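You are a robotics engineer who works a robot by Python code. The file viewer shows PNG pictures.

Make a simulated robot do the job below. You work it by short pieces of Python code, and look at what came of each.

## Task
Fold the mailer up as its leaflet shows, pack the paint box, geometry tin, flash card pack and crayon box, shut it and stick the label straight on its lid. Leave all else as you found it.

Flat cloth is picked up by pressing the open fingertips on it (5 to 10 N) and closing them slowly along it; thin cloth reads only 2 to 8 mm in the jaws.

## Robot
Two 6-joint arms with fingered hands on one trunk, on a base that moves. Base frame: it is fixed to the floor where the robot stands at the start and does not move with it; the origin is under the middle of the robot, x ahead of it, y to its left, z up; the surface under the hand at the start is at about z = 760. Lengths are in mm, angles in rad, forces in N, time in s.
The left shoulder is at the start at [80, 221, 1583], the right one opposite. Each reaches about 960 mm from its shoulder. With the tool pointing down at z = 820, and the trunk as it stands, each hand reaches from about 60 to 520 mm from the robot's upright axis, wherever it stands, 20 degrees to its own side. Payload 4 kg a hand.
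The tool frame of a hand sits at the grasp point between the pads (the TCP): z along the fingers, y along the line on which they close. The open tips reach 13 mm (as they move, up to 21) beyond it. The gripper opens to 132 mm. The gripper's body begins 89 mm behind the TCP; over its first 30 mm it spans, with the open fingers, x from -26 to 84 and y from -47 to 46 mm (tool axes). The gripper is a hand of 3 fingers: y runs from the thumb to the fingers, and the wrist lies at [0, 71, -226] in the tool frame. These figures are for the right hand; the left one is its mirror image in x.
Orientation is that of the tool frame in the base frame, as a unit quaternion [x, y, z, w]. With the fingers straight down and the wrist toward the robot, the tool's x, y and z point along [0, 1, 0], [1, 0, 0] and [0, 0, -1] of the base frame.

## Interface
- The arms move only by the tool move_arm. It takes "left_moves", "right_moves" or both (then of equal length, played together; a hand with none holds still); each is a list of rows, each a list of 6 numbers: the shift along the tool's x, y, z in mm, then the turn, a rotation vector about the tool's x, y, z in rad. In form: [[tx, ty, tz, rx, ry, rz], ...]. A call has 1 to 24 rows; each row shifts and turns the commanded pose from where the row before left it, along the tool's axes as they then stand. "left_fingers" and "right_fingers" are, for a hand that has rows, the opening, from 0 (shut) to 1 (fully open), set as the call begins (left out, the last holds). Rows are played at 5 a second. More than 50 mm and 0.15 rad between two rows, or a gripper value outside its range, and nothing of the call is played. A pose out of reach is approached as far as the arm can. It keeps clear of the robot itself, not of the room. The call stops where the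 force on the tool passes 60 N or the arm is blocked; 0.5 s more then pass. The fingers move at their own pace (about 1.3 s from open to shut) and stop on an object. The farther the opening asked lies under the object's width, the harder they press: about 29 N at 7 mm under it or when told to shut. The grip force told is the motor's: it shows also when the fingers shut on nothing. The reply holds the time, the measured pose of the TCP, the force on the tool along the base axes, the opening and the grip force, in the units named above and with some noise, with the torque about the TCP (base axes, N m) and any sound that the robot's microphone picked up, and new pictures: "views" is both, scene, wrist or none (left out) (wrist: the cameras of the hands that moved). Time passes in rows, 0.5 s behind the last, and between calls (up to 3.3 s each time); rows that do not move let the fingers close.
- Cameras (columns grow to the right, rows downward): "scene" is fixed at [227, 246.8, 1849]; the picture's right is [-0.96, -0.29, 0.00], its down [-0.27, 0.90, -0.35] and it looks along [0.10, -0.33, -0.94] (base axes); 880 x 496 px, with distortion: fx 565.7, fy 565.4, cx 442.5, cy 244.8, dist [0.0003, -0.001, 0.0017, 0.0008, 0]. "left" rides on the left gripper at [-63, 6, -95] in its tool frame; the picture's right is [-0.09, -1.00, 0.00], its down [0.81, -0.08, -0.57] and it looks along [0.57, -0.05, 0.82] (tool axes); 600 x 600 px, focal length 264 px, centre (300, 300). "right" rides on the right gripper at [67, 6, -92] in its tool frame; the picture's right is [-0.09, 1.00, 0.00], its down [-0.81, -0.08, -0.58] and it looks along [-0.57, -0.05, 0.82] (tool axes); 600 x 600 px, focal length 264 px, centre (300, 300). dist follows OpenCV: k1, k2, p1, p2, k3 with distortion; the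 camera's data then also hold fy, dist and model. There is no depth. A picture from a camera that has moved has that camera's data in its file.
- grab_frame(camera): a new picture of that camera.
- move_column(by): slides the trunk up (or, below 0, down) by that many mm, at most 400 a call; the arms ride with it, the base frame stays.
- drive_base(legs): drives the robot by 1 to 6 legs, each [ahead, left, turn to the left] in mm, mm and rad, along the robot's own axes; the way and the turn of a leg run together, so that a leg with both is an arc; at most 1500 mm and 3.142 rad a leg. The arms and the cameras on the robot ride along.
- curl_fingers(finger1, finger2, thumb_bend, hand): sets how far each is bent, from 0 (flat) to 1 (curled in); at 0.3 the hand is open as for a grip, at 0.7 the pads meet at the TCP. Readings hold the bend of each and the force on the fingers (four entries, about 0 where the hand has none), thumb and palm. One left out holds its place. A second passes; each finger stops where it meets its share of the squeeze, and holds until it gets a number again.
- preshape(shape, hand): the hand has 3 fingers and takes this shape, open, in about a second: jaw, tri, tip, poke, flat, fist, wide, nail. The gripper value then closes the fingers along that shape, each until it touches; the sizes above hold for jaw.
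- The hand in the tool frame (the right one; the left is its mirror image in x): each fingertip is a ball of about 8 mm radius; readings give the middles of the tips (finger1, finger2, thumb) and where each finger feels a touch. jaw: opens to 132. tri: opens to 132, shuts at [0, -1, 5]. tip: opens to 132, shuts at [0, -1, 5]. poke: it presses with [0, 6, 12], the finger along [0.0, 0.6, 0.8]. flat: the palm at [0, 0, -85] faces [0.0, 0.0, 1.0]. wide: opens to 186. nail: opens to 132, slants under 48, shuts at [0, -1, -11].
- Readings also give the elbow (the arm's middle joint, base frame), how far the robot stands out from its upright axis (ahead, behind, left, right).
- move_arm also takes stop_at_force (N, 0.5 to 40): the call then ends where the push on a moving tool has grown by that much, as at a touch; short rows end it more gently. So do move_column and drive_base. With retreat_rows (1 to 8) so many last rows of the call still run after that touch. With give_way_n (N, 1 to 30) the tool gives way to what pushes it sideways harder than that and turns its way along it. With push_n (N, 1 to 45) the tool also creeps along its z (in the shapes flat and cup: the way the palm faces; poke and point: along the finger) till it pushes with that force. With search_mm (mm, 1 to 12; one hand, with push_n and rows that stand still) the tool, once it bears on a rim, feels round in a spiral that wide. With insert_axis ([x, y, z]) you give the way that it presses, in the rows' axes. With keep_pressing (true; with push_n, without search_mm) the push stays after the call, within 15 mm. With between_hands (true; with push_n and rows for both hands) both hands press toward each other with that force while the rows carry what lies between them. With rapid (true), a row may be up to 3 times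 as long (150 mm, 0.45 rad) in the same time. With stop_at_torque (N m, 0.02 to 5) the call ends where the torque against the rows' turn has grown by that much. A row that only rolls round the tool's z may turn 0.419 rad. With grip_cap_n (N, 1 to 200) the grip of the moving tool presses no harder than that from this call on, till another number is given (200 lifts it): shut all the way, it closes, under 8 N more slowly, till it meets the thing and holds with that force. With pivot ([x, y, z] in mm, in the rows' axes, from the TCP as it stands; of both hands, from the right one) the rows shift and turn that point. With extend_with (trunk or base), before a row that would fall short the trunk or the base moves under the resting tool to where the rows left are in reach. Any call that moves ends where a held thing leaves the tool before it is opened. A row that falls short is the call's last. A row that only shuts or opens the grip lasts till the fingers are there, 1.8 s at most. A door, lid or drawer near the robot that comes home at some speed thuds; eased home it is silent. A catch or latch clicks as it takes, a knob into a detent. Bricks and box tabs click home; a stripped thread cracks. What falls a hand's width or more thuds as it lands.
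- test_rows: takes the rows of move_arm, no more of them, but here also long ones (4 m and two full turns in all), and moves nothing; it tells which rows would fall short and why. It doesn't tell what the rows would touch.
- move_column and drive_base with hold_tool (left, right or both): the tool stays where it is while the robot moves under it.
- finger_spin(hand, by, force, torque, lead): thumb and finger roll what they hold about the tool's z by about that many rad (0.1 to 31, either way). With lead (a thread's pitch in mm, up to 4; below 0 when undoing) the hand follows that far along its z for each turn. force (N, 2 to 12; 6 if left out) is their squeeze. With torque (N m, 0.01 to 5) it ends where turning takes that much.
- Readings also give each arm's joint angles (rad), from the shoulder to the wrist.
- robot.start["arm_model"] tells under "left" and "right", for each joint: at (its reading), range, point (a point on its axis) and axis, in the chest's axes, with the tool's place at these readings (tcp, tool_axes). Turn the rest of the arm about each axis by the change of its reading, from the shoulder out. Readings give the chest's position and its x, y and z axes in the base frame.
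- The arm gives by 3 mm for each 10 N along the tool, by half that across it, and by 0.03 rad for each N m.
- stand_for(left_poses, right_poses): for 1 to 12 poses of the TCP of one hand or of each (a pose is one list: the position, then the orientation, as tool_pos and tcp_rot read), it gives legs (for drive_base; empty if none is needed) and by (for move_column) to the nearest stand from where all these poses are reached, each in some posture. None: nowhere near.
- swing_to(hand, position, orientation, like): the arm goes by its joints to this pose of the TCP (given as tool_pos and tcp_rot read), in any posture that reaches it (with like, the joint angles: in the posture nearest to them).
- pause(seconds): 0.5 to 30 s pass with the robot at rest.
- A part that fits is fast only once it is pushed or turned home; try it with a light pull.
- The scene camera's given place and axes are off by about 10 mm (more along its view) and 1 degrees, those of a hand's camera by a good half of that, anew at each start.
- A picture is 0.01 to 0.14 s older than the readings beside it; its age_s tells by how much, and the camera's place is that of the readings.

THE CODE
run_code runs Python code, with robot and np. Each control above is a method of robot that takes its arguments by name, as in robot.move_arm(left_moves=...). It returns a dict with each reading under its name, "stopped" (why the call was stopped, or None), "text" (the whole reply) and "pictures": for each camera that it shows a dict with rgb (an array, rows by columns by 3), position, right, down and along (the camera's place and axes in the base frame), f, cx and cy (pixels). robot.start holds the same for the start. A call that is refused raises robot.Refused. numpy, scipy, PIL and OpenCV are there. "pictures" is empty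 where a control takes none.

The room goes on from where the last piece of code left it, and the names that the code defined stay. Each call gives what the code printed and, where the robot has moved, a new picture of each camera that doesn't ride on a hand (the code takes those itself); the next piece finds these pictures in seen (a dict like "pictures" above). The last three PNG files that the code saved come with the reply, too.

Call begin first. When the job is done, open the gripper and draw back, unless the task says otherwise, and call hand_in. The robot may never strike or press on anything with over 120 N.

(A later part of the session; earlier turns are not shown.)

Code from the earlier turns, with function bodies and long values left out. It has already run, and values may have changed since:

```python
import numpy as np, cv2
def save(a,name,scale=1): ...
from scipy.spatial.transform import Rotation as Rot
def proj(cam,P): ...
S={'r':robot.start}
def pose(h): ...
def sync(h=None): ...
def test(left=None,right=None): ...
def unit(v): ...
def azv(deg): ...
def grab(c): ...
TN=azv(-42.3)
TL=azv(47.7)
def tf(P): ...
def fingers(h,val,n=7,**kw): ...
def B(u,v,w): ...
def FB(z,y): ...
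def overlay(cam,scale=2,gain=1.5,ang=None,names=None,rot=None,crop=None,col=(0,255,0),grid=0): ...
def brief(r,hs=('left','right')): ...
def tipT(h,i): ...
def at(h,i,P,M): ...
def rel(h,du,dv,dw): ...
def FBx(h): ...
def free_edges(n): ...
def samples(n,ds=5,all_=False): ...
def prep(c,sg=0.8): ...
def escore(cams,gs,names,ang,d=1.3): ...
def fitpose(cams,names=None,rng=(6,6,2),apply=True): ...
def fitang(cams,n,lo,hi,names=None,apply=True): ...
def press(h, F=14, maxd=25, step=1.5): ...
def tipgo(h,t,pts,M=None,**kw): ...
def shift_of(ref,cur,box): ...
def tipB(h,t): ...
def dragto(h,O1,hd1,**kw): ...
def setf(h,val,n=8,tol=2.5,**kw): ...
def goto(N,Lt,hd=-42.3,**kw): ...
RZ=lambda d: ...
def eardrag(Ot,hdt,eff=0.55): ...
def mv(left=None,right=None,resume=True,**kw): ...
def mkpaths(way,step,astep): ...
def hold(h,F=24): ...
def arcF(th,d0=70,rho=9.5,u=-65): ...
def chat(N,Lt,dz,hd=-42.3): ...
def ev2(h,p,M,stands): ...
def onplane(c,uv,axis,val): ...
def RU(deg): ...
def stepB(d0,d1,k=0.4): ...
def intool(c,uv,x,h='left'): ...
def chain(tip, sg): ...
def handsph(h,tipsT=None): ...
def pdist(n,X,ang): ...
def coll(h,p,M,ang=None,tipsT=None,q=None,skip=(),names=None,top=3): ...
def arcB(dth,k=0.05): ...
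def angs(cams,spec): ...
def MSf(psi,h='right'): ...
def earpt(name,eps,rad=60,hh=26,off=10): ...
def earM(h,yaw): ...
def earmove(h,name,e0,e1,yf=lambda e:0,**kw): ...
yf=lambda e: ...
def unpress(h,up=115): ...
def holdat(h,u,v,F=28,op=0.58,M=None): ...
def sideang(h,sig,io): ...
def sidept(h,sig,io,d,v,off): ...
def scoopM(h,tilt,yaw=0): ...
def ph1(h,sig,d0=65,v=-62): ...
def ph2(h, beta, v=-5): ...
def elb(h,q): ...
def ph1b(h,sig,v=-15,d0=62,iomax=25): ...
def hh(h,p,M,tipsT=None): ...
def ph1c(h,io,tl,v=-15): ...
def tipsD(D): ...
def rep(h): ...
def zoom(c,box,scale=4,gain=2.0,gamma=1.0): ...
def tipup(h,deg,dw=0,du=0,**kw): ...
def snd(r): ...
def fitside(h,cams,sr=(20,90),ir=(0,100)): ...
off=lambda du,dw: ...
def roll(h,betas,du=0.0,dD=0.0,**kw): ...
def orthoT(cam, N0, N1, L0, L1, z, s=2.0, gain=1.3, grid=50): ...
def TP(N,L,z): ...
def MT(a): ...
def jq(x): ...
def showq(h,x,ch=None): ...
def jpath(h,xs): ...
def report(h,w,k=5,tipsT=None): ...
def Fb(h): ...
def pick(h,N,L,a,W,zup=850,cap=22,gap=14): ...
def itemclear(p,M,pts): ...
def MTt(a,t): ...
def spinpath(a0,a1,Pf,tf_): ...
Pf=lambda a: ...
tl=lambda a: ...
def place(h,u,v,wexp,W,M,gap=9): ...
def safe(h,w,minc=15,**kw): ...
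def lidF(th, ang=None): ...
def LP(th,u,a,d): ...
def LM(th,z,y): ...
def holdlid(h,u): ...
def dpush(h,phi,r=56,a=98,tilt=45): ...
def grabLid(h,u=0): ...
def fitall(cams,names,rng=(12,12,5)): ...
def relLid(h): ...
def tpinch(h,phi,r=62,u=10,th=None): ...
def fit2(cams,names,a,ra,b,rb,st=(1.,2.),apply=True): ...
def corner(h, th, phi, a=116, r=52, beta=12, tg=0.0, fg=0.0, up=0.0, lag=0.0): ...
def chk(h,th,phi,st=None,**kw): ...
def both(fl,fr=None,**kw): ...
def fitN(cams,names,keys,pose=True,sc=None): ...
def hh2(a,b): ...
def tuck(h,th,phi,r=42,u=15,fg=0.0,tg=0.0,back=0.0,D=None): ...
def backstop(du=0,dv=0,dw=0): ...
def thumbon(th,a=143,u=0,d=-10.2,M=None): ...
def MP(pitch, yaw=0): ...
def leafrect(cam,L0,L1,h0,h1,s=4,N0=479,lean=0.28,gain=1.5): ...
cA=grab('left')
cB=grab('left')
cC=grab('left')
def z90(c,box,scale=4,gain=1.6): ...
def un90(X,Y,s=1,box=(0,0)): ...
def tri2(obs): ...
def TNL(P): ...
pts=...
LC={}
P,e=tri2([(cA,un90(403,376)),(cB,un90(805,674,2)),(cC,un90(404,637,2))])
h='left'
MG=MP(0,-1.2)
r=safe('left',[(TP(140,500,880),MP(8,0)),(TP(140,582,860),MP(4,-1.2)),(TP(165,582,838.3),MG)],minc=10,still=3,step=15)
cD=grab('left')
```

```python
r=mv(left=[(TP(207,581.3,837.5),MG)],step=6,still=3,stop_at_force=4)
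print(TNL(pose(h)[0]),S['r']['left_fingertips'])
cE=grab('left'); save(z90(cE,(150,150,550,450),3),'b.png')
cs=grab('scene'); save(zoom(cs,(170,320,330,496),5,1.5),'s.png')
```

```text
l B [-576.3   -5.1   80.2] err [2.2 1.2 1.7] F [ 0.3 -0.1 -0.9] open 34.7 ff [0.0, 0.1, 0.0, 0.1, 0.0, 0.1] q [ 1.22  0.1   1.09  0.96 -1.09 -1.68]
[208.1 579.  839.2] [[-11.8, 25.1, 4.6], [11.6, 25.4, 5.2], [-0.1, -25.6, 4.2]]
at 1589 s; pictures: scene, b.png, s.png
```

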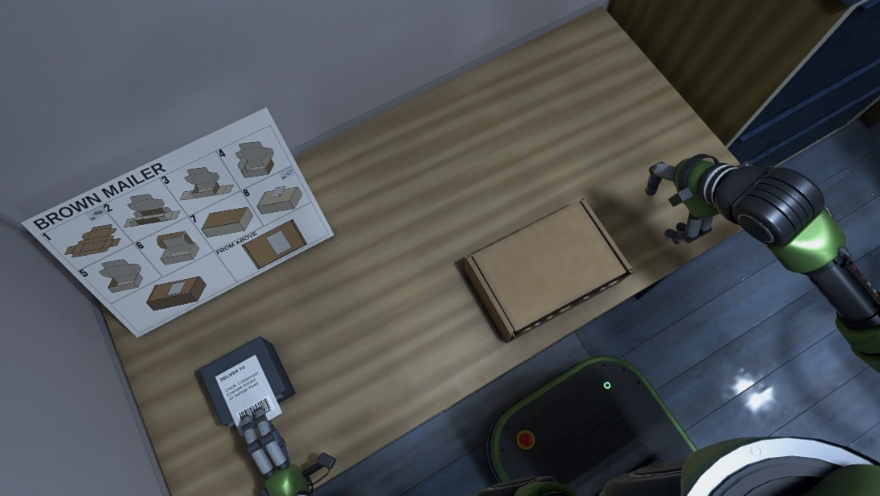

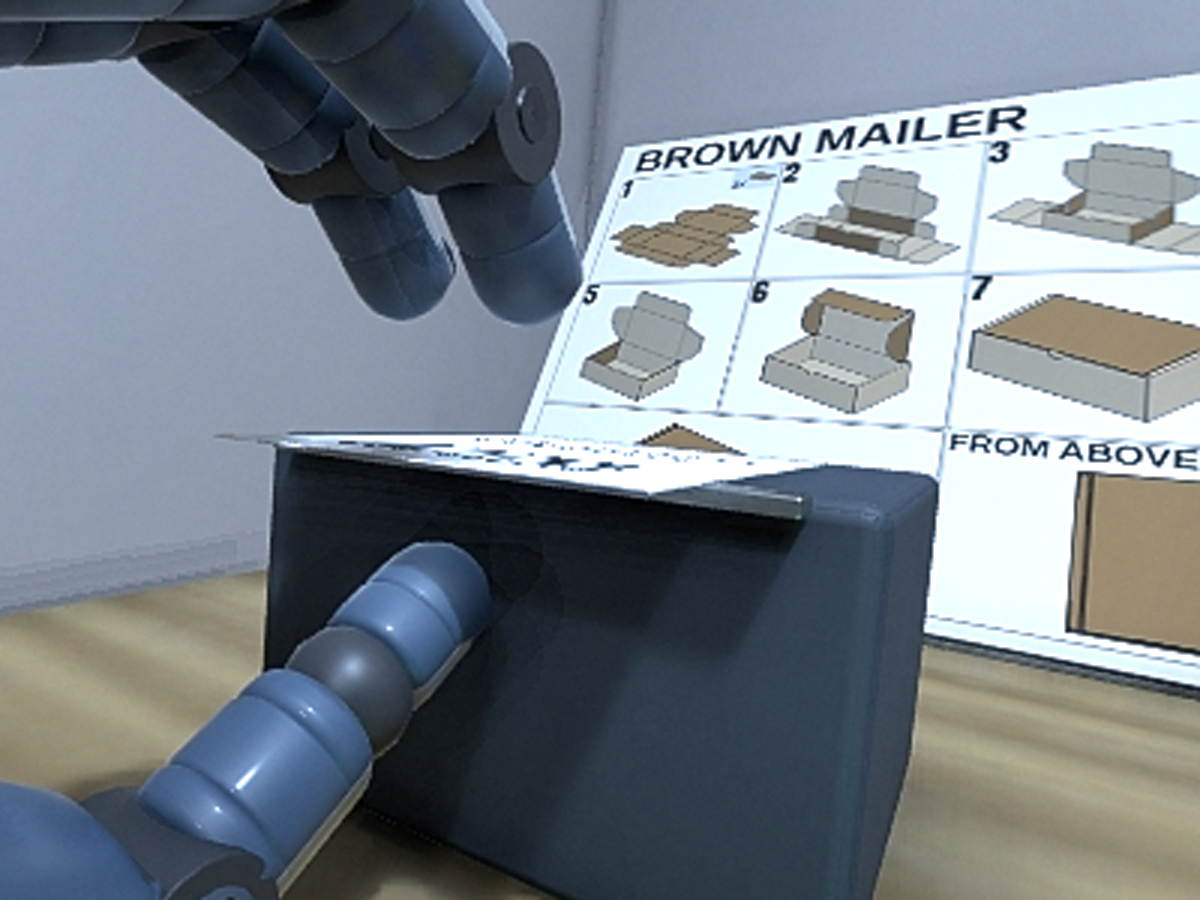

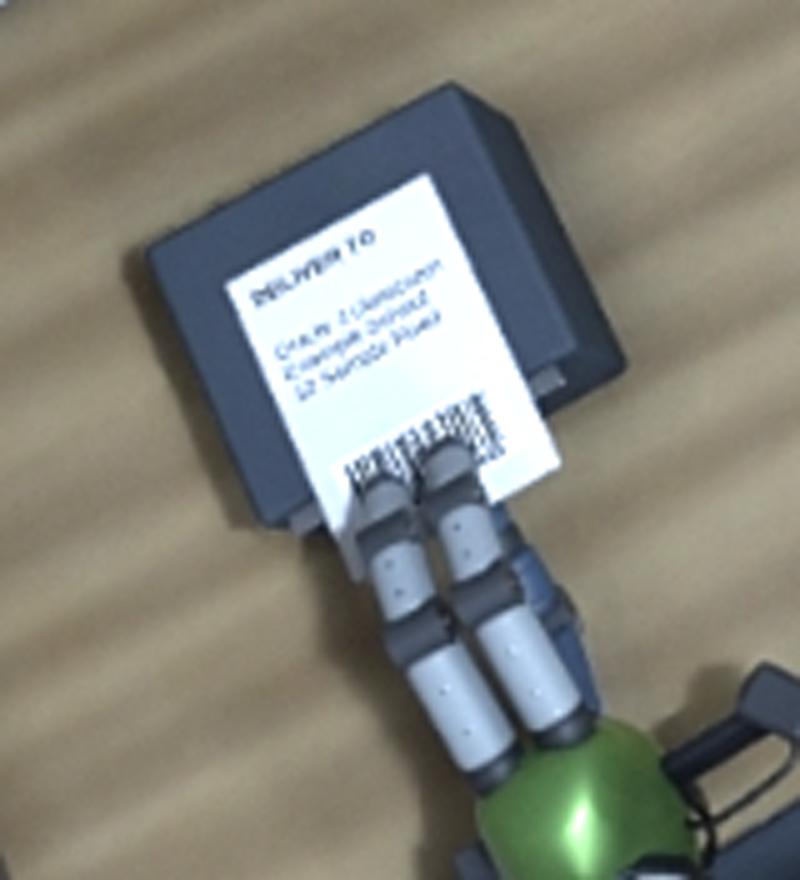

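```python
from scipy.optimize import least_squares
OBS=[(cA,k,un90(*v[0])) for k,v in pts.items()]+[(cB,k,un90(*v[1],2)) for k,v in pts.items()]+[(cC,k,un90(*v[2],2)) for k,v in pts.items()]
OBS+=[(cE,'NL',un90(215,436,3,(150,150))),(cE,'NR',un90(648,493,3,(150,150))),(cE,'FR',un90(826,465,3,(150,150))),(cD,'NL',un90(558,590,2)),(cD,'NR',un90(822,616,2))]
SGN={'NL':(1,-1),'NR':(-1,-1),'FL':(1,1),'FR':(-1,1)}
def labc(x,k):
    a=azv(-42.3+x[3]); l=azv(-42.3+90+x[3]); return TP(x[0],x[1],x[2])+l*SGN[k][0]*x[4]/2+a*SGN[k][1]*x[5]/2
f=least_squares(lambda x:np.concatenate([proj(c,labc(x,k)[None])[0]-uv for c,k,uv in OBS]),[256,580,837,-1,76,113])
print(f.x.round(1),np.abs(f.fun).max().round(1),f.fun.std().round(2)); LX=f.x
p,M=pose('left')
for k in SGN: print(k,TNL(labc(LX,k)),(M.T@(labc(LX,k)-p)).round(1))
print('tool axes',Rot.from_matrix(MG.T@M).as_rotvec(degrees=True).round(2))
```

```text
[256.8 579.8 837.2  -0.9  75.9 113. ] 4.7 1.5
NL [200.9 618.6 837.2] [39.4 -2.2 -8.2]
NR [199.7 542.7 837.2] [-36.5  -1.8  -7.5]
FL [313.8 616.8 837.2] [ 40.5  -2.  104.7]
FR [312.6 540.9 837.2] [-35.4  -1.5 105.5]
tool axes [ 0.13 -0.29  0.32]
at 1589 s; pictures: none, as the robot has not moved
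```

```python
sync('left')
r=mv(left=[(TP(207.5,580.6,837.6),MP(0,-0.9))],step=3,still=4,rs=False); print(TNL(pose(h)[0]))
for val in (16/132,0.0):
    r=fingers('left',val,8,grip_cap_n=7); print(r['left_opening'],r['left_grip_force'],r['left_finger forces'],r['left_fingertips'],FBx('left').round(1),r['stopped'],snd(r))
r=fingers('left',0,6); print(r['left_opening'],r['left_grip_force'],r['left_finger forces'],r['left_fingertips'],FBx('left').round(1),r['stopped'],snd(r))
print(TNL(pose(h)[0]))
cF=grab('left'); save(z90(cF,(150,150,550,450),3),'b.png')
```

```text
l B [-578.8   -7.1   78.8] err [-1.  -1.3  0.2] F [-0.2 -0.1  0.1] open 34.7 ff [0.0, 0.1, 0.0, 0.0, 0.0, 0.0] q [ 1.22  0.11  1.08  0.97 -1.08 -1.68]
[206.2 581.6 837.8]
16.1 0.1 [0.0, 0.0, 0.0, 0.0, 0.1, 0.1] [[-12.2, 15.9, 5.5], [11.9, 16.0, 4.7], [0.3, -16.2, 4.4]] [-0.4 -0.   0.5] None None
0.0 6.9 [3.2, 2.7, 0.0, 0.0, 6.0, 0.1] [[-12.5, 5.4, 4.9], [11.8, 6.1, 5.2], [0.3, -7.5, 2.9]] [-0.6 -0.6  0.5] None None
0.0 6.9 [3.2, 2.6, 0.1, 0.1, 5.9, 0.0] [[-12.5, 5.4, 4.9], [11.8, 6.1, 5.2], [0.3, -7.5, 2.9]] [-1.2  0.9  0.4] None None
[206.2 581.6 837.8]
at 1597 s; pictures: scene, b.png
```

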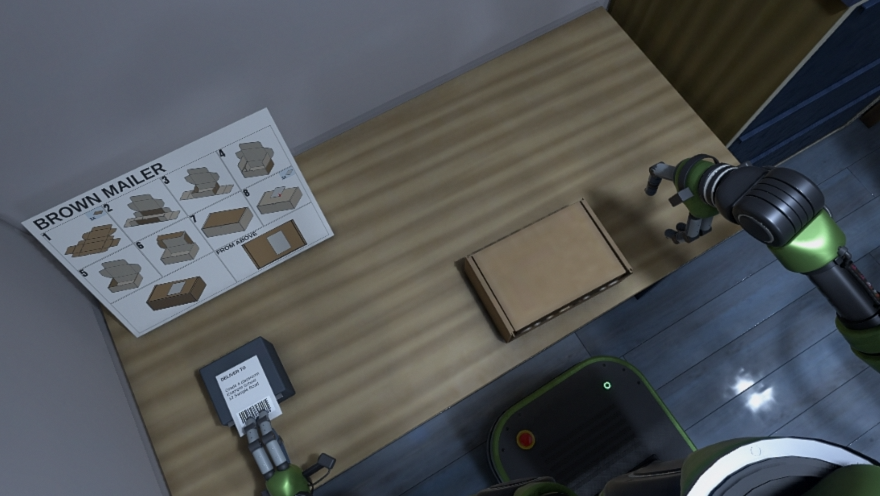

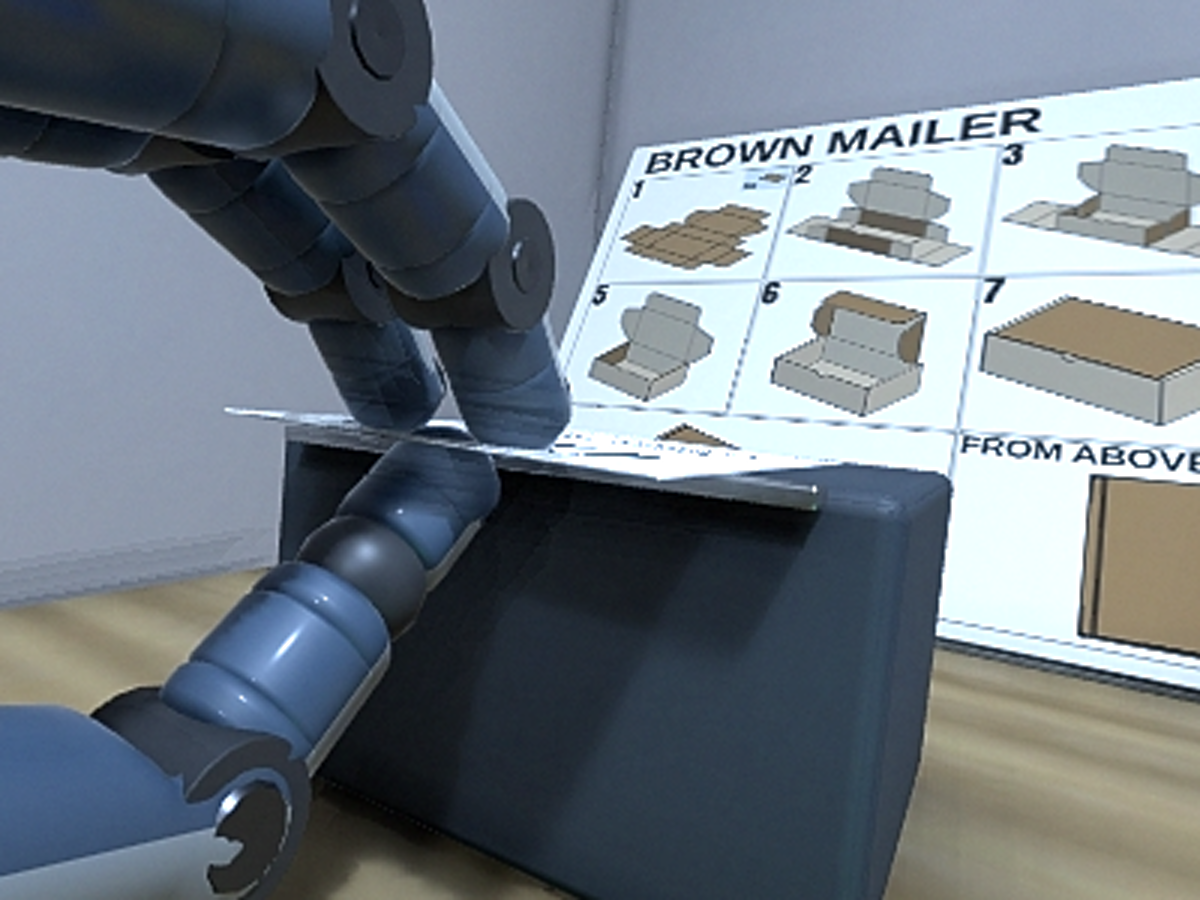

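```python
def lrep():
    r=S['r']; print(TNL(pose('left')[0]),'F',FBx('left').round(1),r['left_finger forces'],r['left_opening'],r['left_fingertips'],r['stopped'],snd(r))
for dz,dn,pt in ((3,0,1),(7,0,3),(13,0.5,6),(22,1.5,10)):
    r=mv(left=[(TP(207.5+dn,580.6,837.6+dz),MP(pt,-0.9))],step=2,astep=0.02,still=3,rs=False,quiet=True,resume=False); lrep()
    if np.linalg.norm(FBx('left'))>5 or r['stopped']: break
cF=grab('left'); save(z90(cF,(150,150,550,450),3),'b.png')
cs=grab('scene'); save(zoom(cs,(170,320,330,496),5,1.5),'s.png')
```

```text
[206.8 581.2 839.6] F [ 0.5 -0.5 -0.6] [3.2, 2.7, 0.0, 0.0, 6.0, 0.0] 0.0 [[-12.5, 5.4, 4.9], [11.8, 6.1, 5.2], [0.3, -7.5, 2.9]] None None
[206.5 580.9 842.6] F [-0.7 -0.3  0.4] [3.2, 2.7, 0.1, 0.0, 5.9, 0.0] 0.0 [[-12.5, 5.4, 4.9], [11.8, 6.1, 5.2], [0.3, -7.5, 2.9]] None None
[209.  581.4 849.5] F [-0.6 -0.3  0.1] [3.2, 3.2, 0.1, 0.0, 6.2, 0.0] 0.0 [[-12.5, 5.4, 4.9], [11.8, 6.1, 5.2], [0.3, -7.5, 2.9]] None None
[207.1 580.  859.8] F [ 0.2 -1.1  0.1] [3.0, 3.4, 0.0, 0.0, 6.4, 0.1] 0.0 [[-11.9, 6.7, 5.8], [11.8, 6.1, 5.2], [0.3, -7.5, 2.9]] None None
at 1602 s; pictures: scene, b.png, s.png
```

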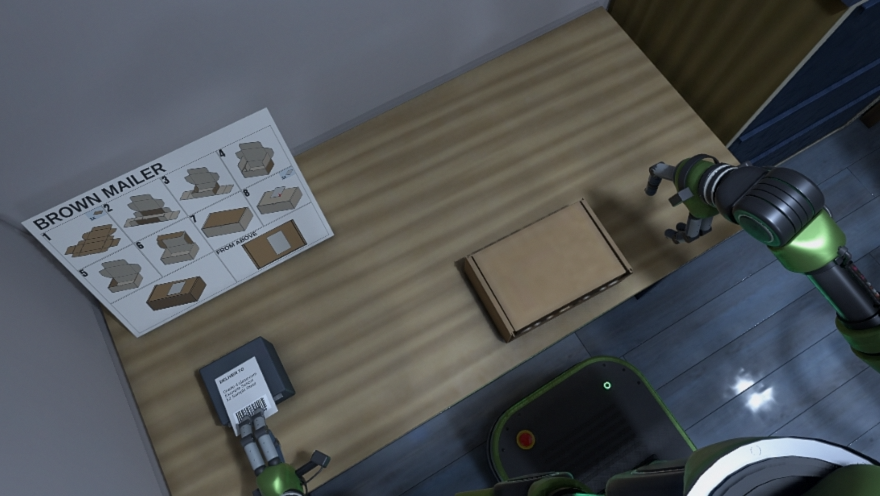

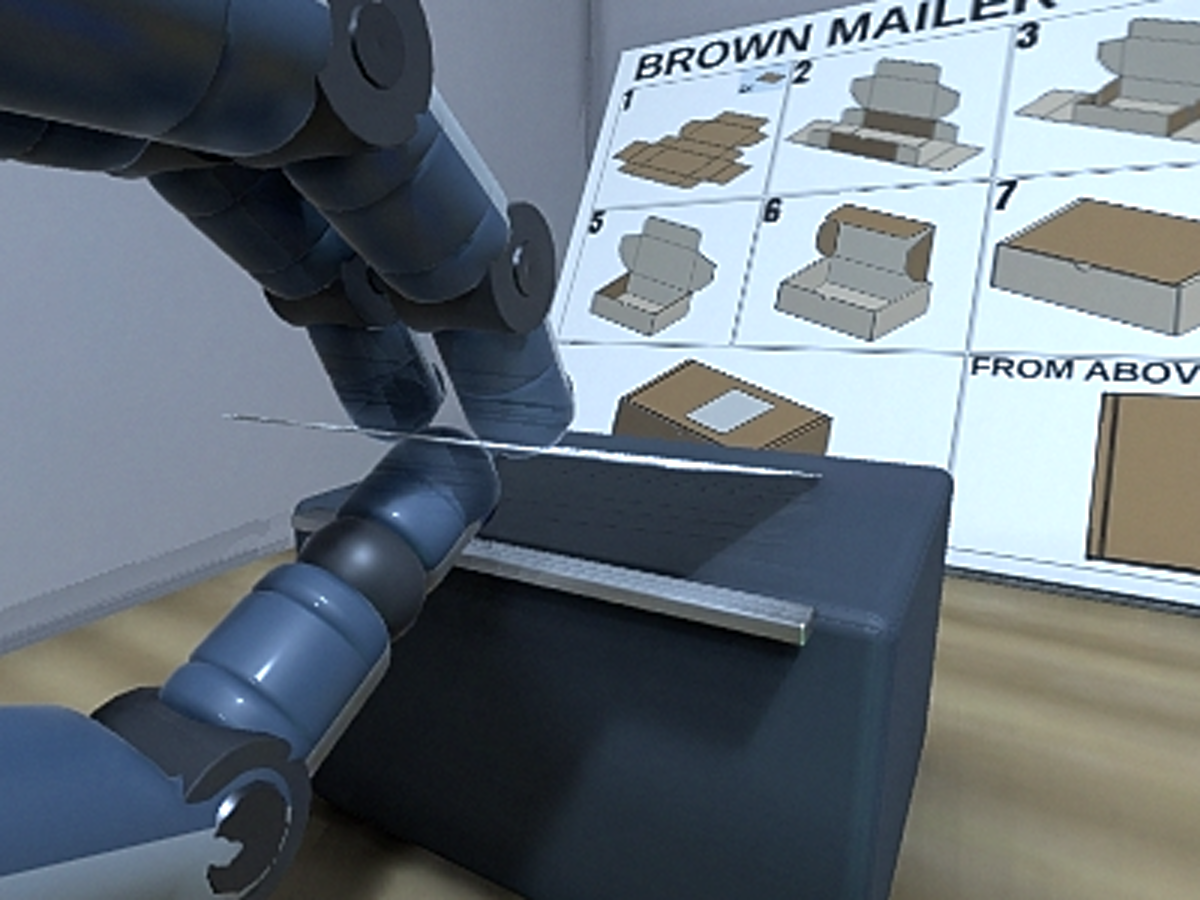

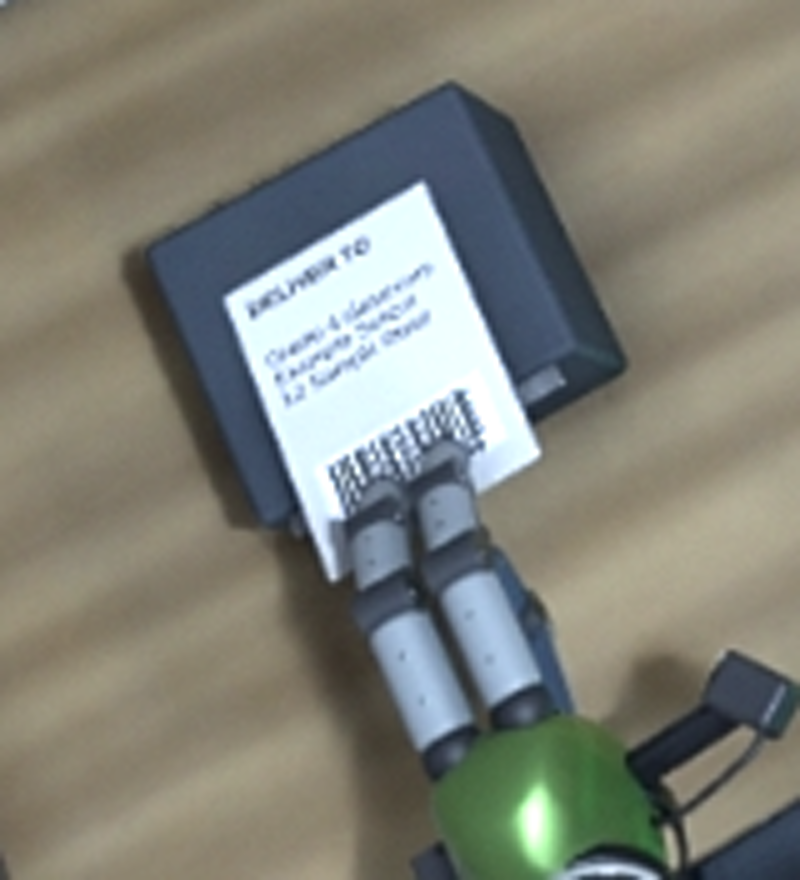

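```python
for dz,dn,pt in ((35,0,10),(55,-3,10),(95,-15,10)):
    r=mv(left=[(TP(207.5+dn,580.6,837.6+dz),MP(pt,-0.9))],step=4,astep=0.02,still=3,rs=False,quiet=True,resume=False); lrep()
    if np.linalg.norm(FBx('left'))>5 or r['stopped']: break
cF=grab('left'); save(z90(cF,(150,150,550,450),3),'b.png')
cs=grab('scene'); save(zoom(cs,(130,320,330,496),5,1.5),'s.png')
```

```text
[205.4 579.8 873.4] F [ 0.2 -0.9 -0.3] [3.2, 3.0, 0.0, 0.1, 6.2, 0.1] 0.0 [[-12.0, 5.4, 5.2], [11.8, 6.1, 5.2], [-0.5, -7.9, 3.7]] None None
[203.  579.8 892.2] F [ 0.1  0.1 -0.2] [3.2, 2.9, 0.1, 0.1, 6.1, 0.0] 0.0 [[-12.0, 5.4, 5.2], [11.8, 6.1, 5.2], [-0.5, -7.9, 3.7]] None None
[191.4 581.  932.1] F [-0.4  0.9 -0.1] [3.2, 2.9, 0.0, 0.0, 6.2, 0.0] 0.0 [[-12.0, 5.4, 5.2], [11.8, 6.1, 5.2], [-0.5, -7.9, 3.7]] None None
at 1608 s; pictures: scene, b.png, s.png
```

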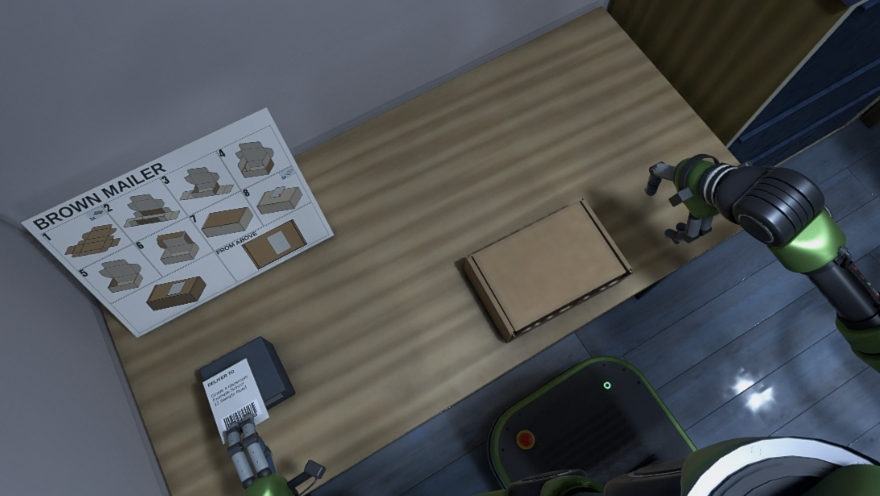

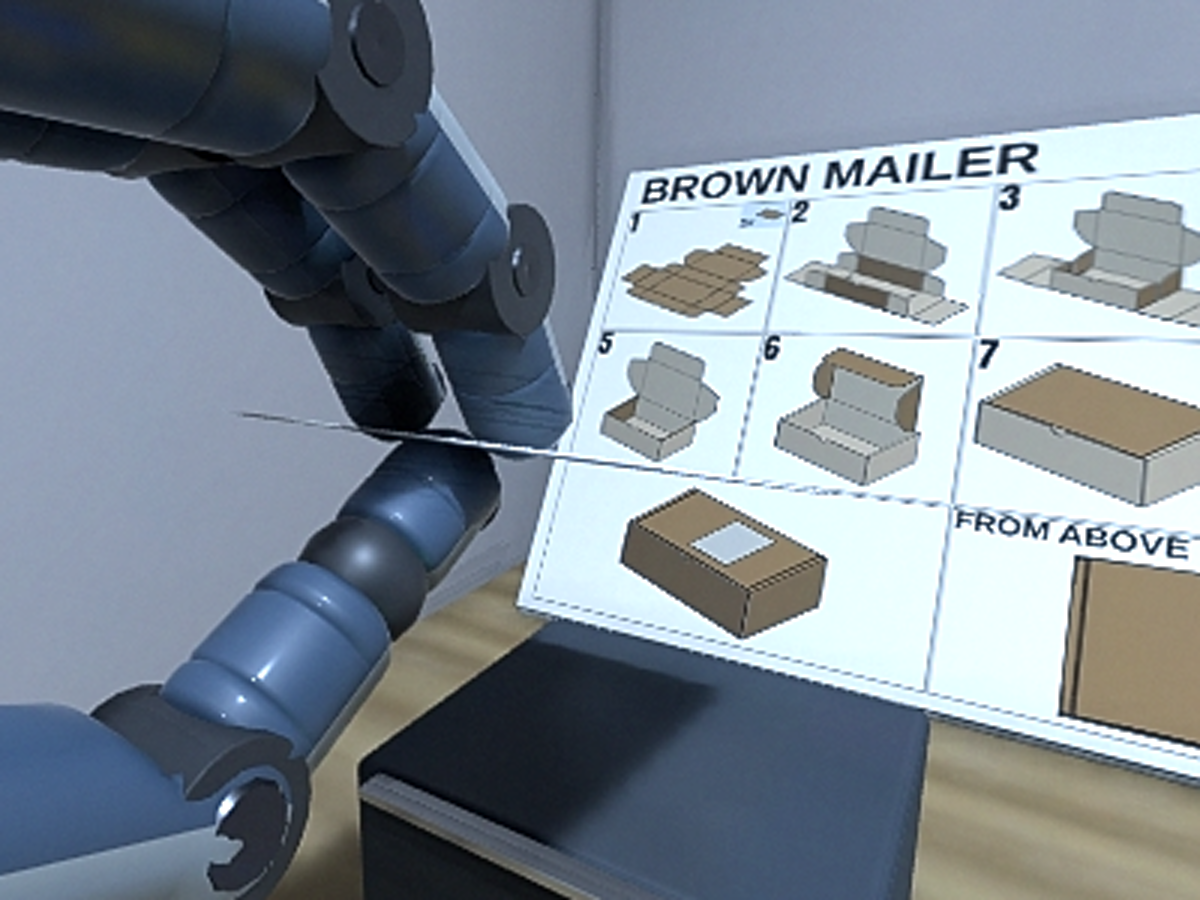

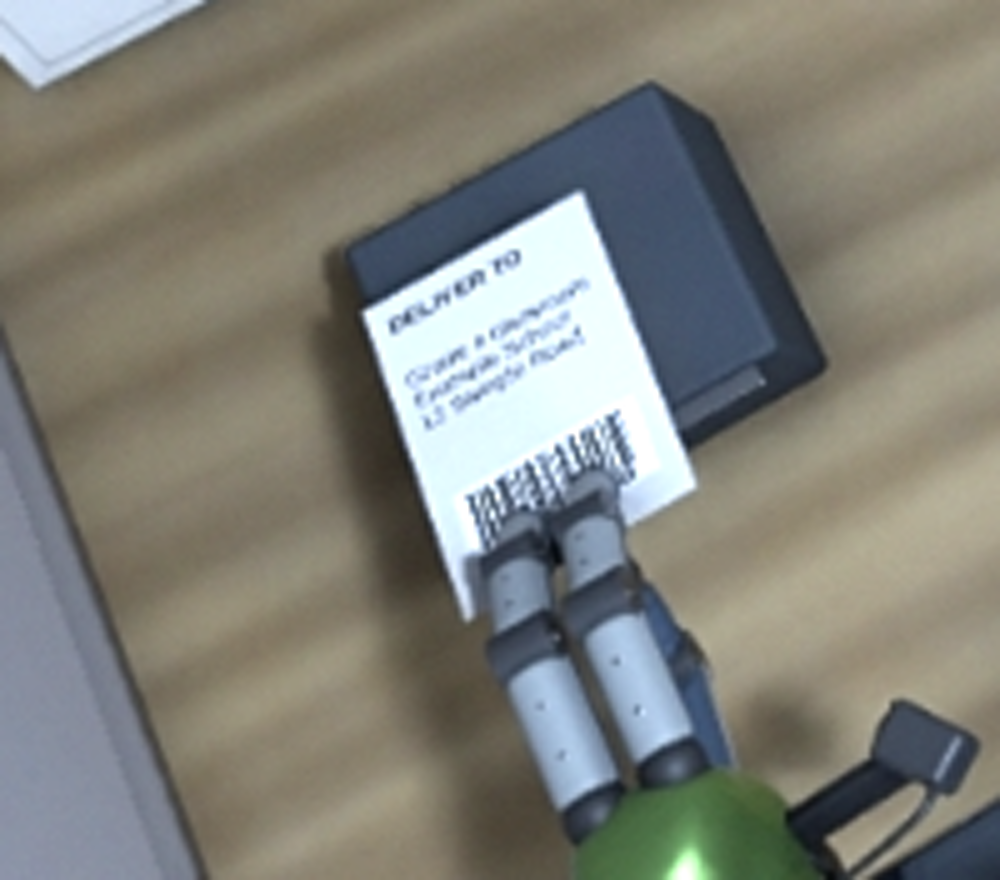

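```python
for st in [(-300,-50,-143),(-320,-80,-143),(-280,-30,-143)]:
    ev2('left',B(19,-45,128),MP(20,-3),[st]); ev2('left',B(19,-100,150),MP(20,-3),[st])
    ev2('right',B(19,50,100),FB([0,0,-1],[0,-1,0]),[st]); ev2('right',B(19,50,100),FB([-0.3,0,-1],[1,0,0]),[st]);  ev2('right',B(19,0,100),FB([-0.3,0,-1],[1,0,0]),[st])
print(S['r']['right_elbow'],tf(S['r']['right_elbow']))
```

```text
left [ 19. -45. 128.] (-300, -50, -143) [([-0.8, -0.36, 1.91, -0.38, -1.17, 0.83], 112, [9.0, 290.0])]
left [  19. -100.  150.] (-300, -50, -143) [([-0.98, -0.47, 2.04, -0.43, -1.27, 0.99], 422, [2.0, 333.0])]
right [ 19.  50. 100.] (-300, -50, -143) [([-0.59, 0.21, 1.47, -0.44, -1.14, -2.42], 156, [174.0, -157.0])]
right [ 19.  50. 100.] (-300, -50, -143) [([-0.26, 0.22, 1.38, 0.96, -1.32, 1.77], 151, [192.0, -190.0])]
right [ 19.   0. 100.] (-300, -50, -143) [([-0.3, 0.09, 1.55, 0.94, -1.31, 1.83], 151, [145.0, -200.0])]
left [ 19. -45. 128.] (-320, -80, -143) [([-0.65, -0.38, 1.92, -0.32, -1.12, 0.67], 112, [-4.0, 282.0])]
left [  19. -100.  150.] (-320, -80, -143) [([-0.81, -0.5, 2.06, -0.38, -1.19, 0.83], 459, [-24.0, 326.0])]
right [ 19.  50. 100.] (-320, -80, -143) [([-0.62, 0.31, 1.34, -0.46, -1.12, -2.37], 156, [199.0, -134.0])]
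right [ 19.  50. 100.] (-320, -80, -143) [([-0.31, 0.3, 1.26, 0.96, -1.26, 1.78], 151, [218.0, -176.0])]
right [ 19.   0. 100.] (-320, -80, -143) [([-0.35, 0.17, 1.45, 0.94, -1.26, 1.84], 151, [171.0, -187.0])]
left [ 19. -45. 128.] (-280, -30, -143) [([-0.91, -0.36, 1.9, -0.41, -1.22, 0.94], 112, [19.0, 296.0])]
left [  19. -100.  150.] (-280, -30, -143) [([-1.11, -0.45, 2.03, -0.46, -1.33, 1.11], 399, [20.0, 336.0])]
right [ 19.  50. 100.] (-280, -30, -143) [([-0.58, 0.14, 1.57, -0.43, -1.15, -2.44], 156, [152.0, -173.0])]
right [ 19.  50. 100.] (-280, -30, -143) [([-0.23, 0.15, 1.47, 0.96, -1.36, 1.77], 151, [169.0, -200.0])]
right [ 19.   0. 100.] (-280, -30, -143) [([-0.27, 0.02, 1.62, 0.95, -1.34, 1.82], 151, [121.0, -209.0])]
[-380.9, -2.2, 1090.2] [-280. -258.]
at 1608 s; pictures: none, as the robot has not moved
```

```python
r=safe('left',[(TP(215,480,960),MP(12,-1)),(TP(215,300,965),MP(18,-2))],minc=40,step=15,resume=False); lrep()
goto(-290,-5); lrep()
cF=grab('left'); save(z90(cF,(150,150,550,450),3),'b.png')
```

```text
safe (131, 'table', 'th_4') 145 table4 q [ 0.44 -0.52  2.22  0.26 -1.21 -0.51]
l B [-379.7   11.   204.1] err [-81.7  -6.2  -1.9] F [ 0.4 -0.8 -0.5] open 0.0 ff [3.2, 2.7, 0.1, 0.1, 6.2, 0.0] q [ 0.78 -0.41  2.12  0.45 -1.28 -0.84]
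  >> ["left hand out of reach, approached as far as the arm can: row 16 (row 16: the arm would meet the robot's body; short by 13.0 mm and 0.0 rad)"]
Traceback (most recent call last):
  File "code166", line 10, in safe
    return mv(**{h:w},**kw)
  File "code68", line 5, in mv
    r=_mv2(left=left,right=right,**kw)
  File "code62", line 11, in mv
    r=_mv(left=left,right=right,**kw)
  File "code7", line 38, in mv
    if bad: raise Bad('reach')
            ^^^^^^^^^^^^^^^^^^
Bad: reach
at 1612 s; pictures: scene
```

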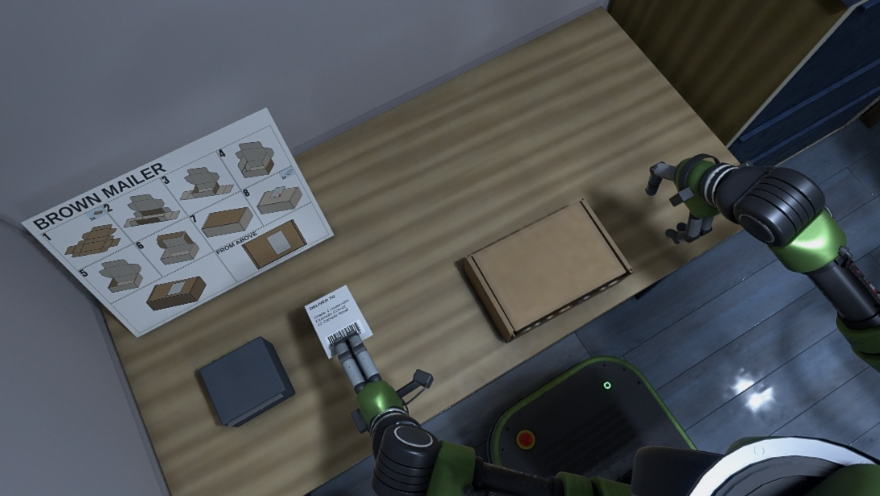

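```python
sync()
w=[(TP(290,380,965),MP(18,-2))]; _=test(left=w)
r=safe('left',w,minc=40,step=15,resume=False); lrep()
goto(-295,-5); lrep()
w=[(TP(270,250,975),MP(22,-3)),(TP(250,120,975),MP(22,-3)),(B(19,0,210),MP(22,-3)),(B(19,-45,170),MP(20,-3)),(B(19,-45,125),MP(20,-3)),(B(19,-90,140),MP(20,-3))]
_=test(left=w)
report('left',mkpaths({'left':w},25,0.1)['left'],3)
cF=grab('left'); save(z90(cF,(150,150,550,450),3),'b.png')
```

```text
every row is in reach
left fingertips at the last pose, as now bent (base frame): [[467.0, 73.0, 968.0], [484.0, 90.0, 969.0], [472.0, 85.0, 956.0]]
safe (161, 'table', 'th_4') 180 table4 q [ 0.57 -0.22  2.01  0.32 -1.32 -0.61]
[288.8 380.2 962.3] F [-0.4  0.1 -0.6] [3.3, 2.7, 0.0, 0.0, 6.0, 0.0] 0.0 [[-12.0, 5.4, 5.2], [11.8, 6.1, 5.2], [-0.5, -7.9, 3.7]] None None
l B [-368.1   26.4  204.7] err [0. 0. 0.] F [ 0.4  0.1 -0.4] open 0.0 ff [3.3, 2.8, 0.1, 0.0, 6.1, 0.0] q [ 0.58 -0.23  2.01  0.33 -1.33 -0.63]
r B [ 182.8 -101.9  227.9] err [0. 0. 0.] F [ 0.5 -1.1 -0.6] open 58.7 ff [0.0, 0.0, 0.1, 0.0, 0.0, 0.0] q [-0.32 -0.49  2.49 -0.3  -1.21 -2.78]
[-221.8, 188.7, -0.735] [-291.  -10.]
[228.  369.5 963.7] F [ 0.4  0.1 -0.4] [3.3, 2.8, 0.1, 0.0, 6.1, 0.0] 0.0 [[-12.0, 5.4, 5.2], [11.8, 6.1, 5.2], [-0.5, -7.9, 3.7]] None None
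every row is in reach
left fingertips at the last pose, as now bent (base frame): [[56.0, -81.0, 901.0], [73.0, -65.0, 902.0], [61.0, -69.0, 890.0]]
[235. 350.] 966 [(165, 'table', 'th_4')] 188 table4 [ 36. 197.]
[256. 290.] 971 [(173, 'table', 'th_4')] 197 table4 [ 34. 208.]
[267. 228.] 975 [(133, 'PL', 'th_4')] 203 table4 [ 37. 217.]
[257. 163.] 975 [(98, 'PL', 'th_4')] 203 table4 [ 29. 228.]
[240. 101.] 974 [(91, 'Lid', 'th_4')] 202 table4 [ 32. 238.]
[210.  43.] 972 [(89, 'Lid', 'th_4')] 200 table4 [ 37. 248.]
[180. -16.] 969 [(87, 'Lid', 'th_4')] 197 table4 [ 54. 246.]
[135. -13.] 929 [(48, 'F', 'th_4')] 154 table4 [ 34. 280.]
[113. -12.] 892 [(22, 'F', 'th_6')] 116 table4 [ 32. 292.]
[ 90. -11.] 899 [(38, 'F', 'th_8')] 404 leftwall0 [ 32. 307.]
at 1616 s; pictures: scene, b.png
```

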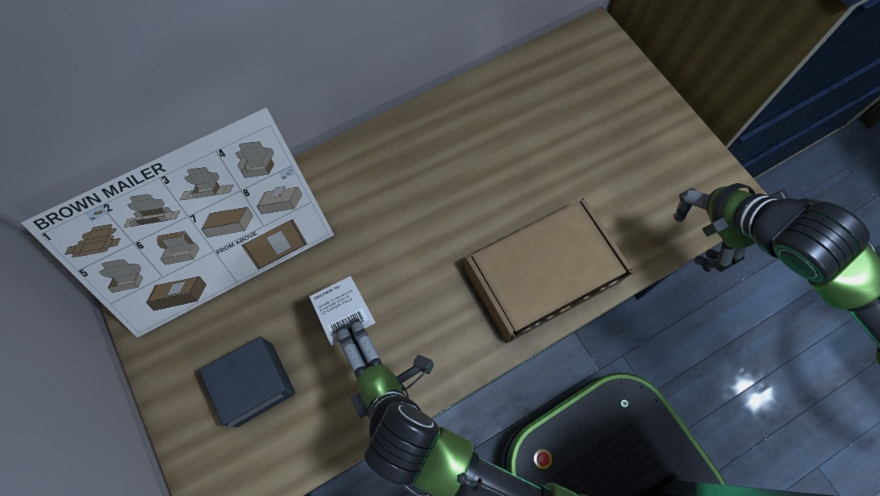

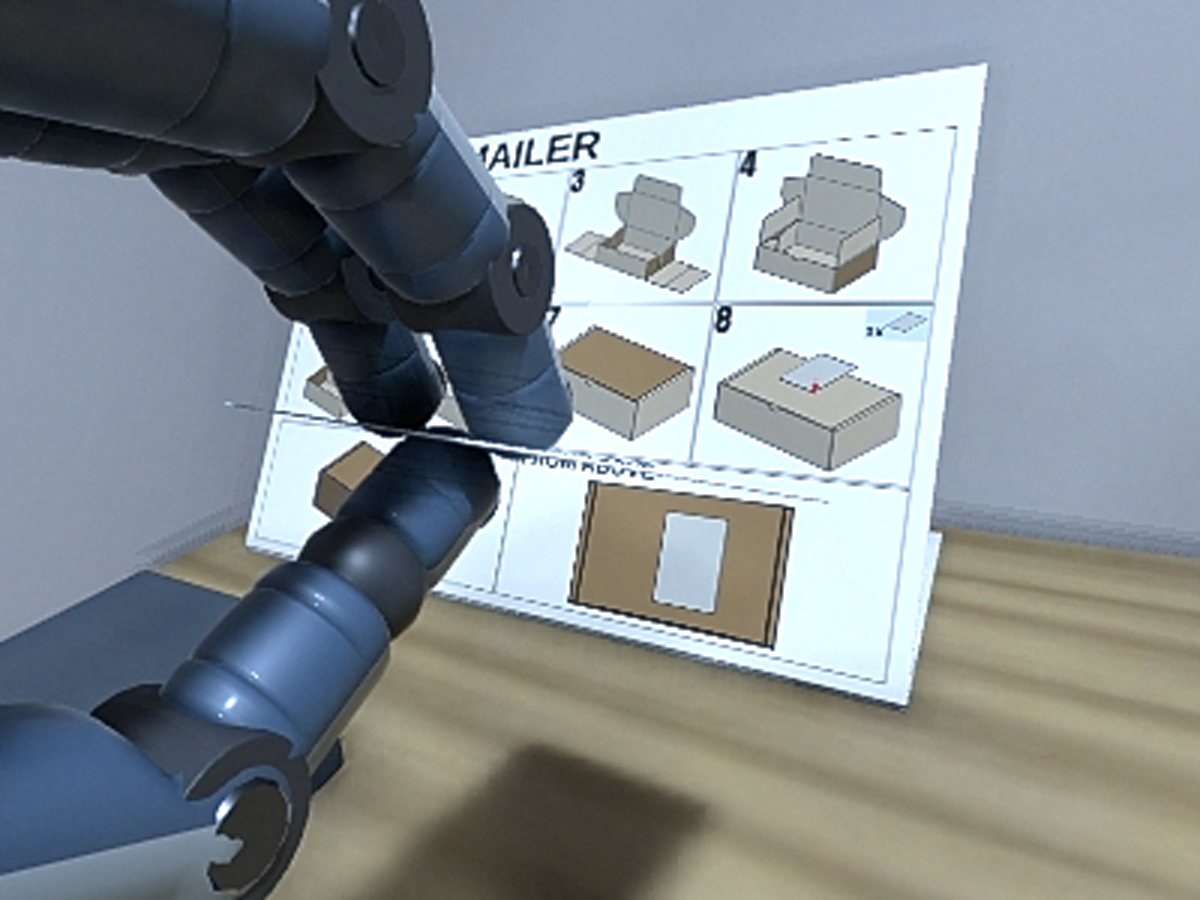

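```python
cs0=grab('scene')
r=safe('left',w[:3]+[(B(19,-45,175),MP(20,-3))],minc=40,step=15,resume=False,still=3); lrep()
# right camera: at tool +x; with y=-v the camera sits on the right side, looking left and down
wr=[(B(150,0,240),FB([0,0.1,-1],[0,-1,0]))]; _=test(right=wr)
r=safe('right',wr,minc=30,still=3); brief(r)
cr=grab('right'); cs=grab('scene'); cl=grab('left')
save(overlay(cr,2,1.0,names=['Lid','F','PR','PL']),'r.png'); save(overlay(cs,5,1.5,names=['Lid','F','PR','PL'],crop=(420,140,640,330)),'s.png'); save(z90(cl,(100,150,600,500),2),'b.png')
```

```text
safe (53, 'F', 'th_4') 159 table4 q [-0.94 -0.3   2.   -0.41 -1.37  0.9 ]
[133.4 -12.6 935.4] F [-0.9  0.6 -0.4] [3.4, 2.8, 0.0, 0.0, 6.3, 0.1] 0.0 [[-12.0, 5.4, 5.2], [11.8, 6.1, 5.2], [-0.5, -7.9, 3.7]] None None
every row is in reach
right fingertips at the last pose, as now bent (base frame): [[-5.0, -207.0, 991.0], [12.0, -190.0, 991.0], [57.0, -252.0, 1000.0]]
safe (134, 'PR', 'f2_9') 285 table4 q [-0.28 -0.11  2.25 -0.25 -1.38 -2.85]
l B [ 18.4 -46.8 176.3] err [-0.6 -1.8  1.3] F [-0.1  0.5 -0.2] open 0.0 ff [3.3, 2.8, 0.0, 0.0, 6.4, 0.0] q [-0.95 -0.3   2.01 -0.41 -1.37  0.91]
r B [150.6   0.4 241.1] err [0.6 0.4 1.1] F [-0.1 -0.4  0.3] open 58.7 ff [0.0, 0.0, 0.0, 0.0, 0.0, 0.0] q [-0.28 -0.12  2.26 -0.24 -1.39 -2.85]
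at 1625 s; pictures: scene, r.png, s.png, b.png
```

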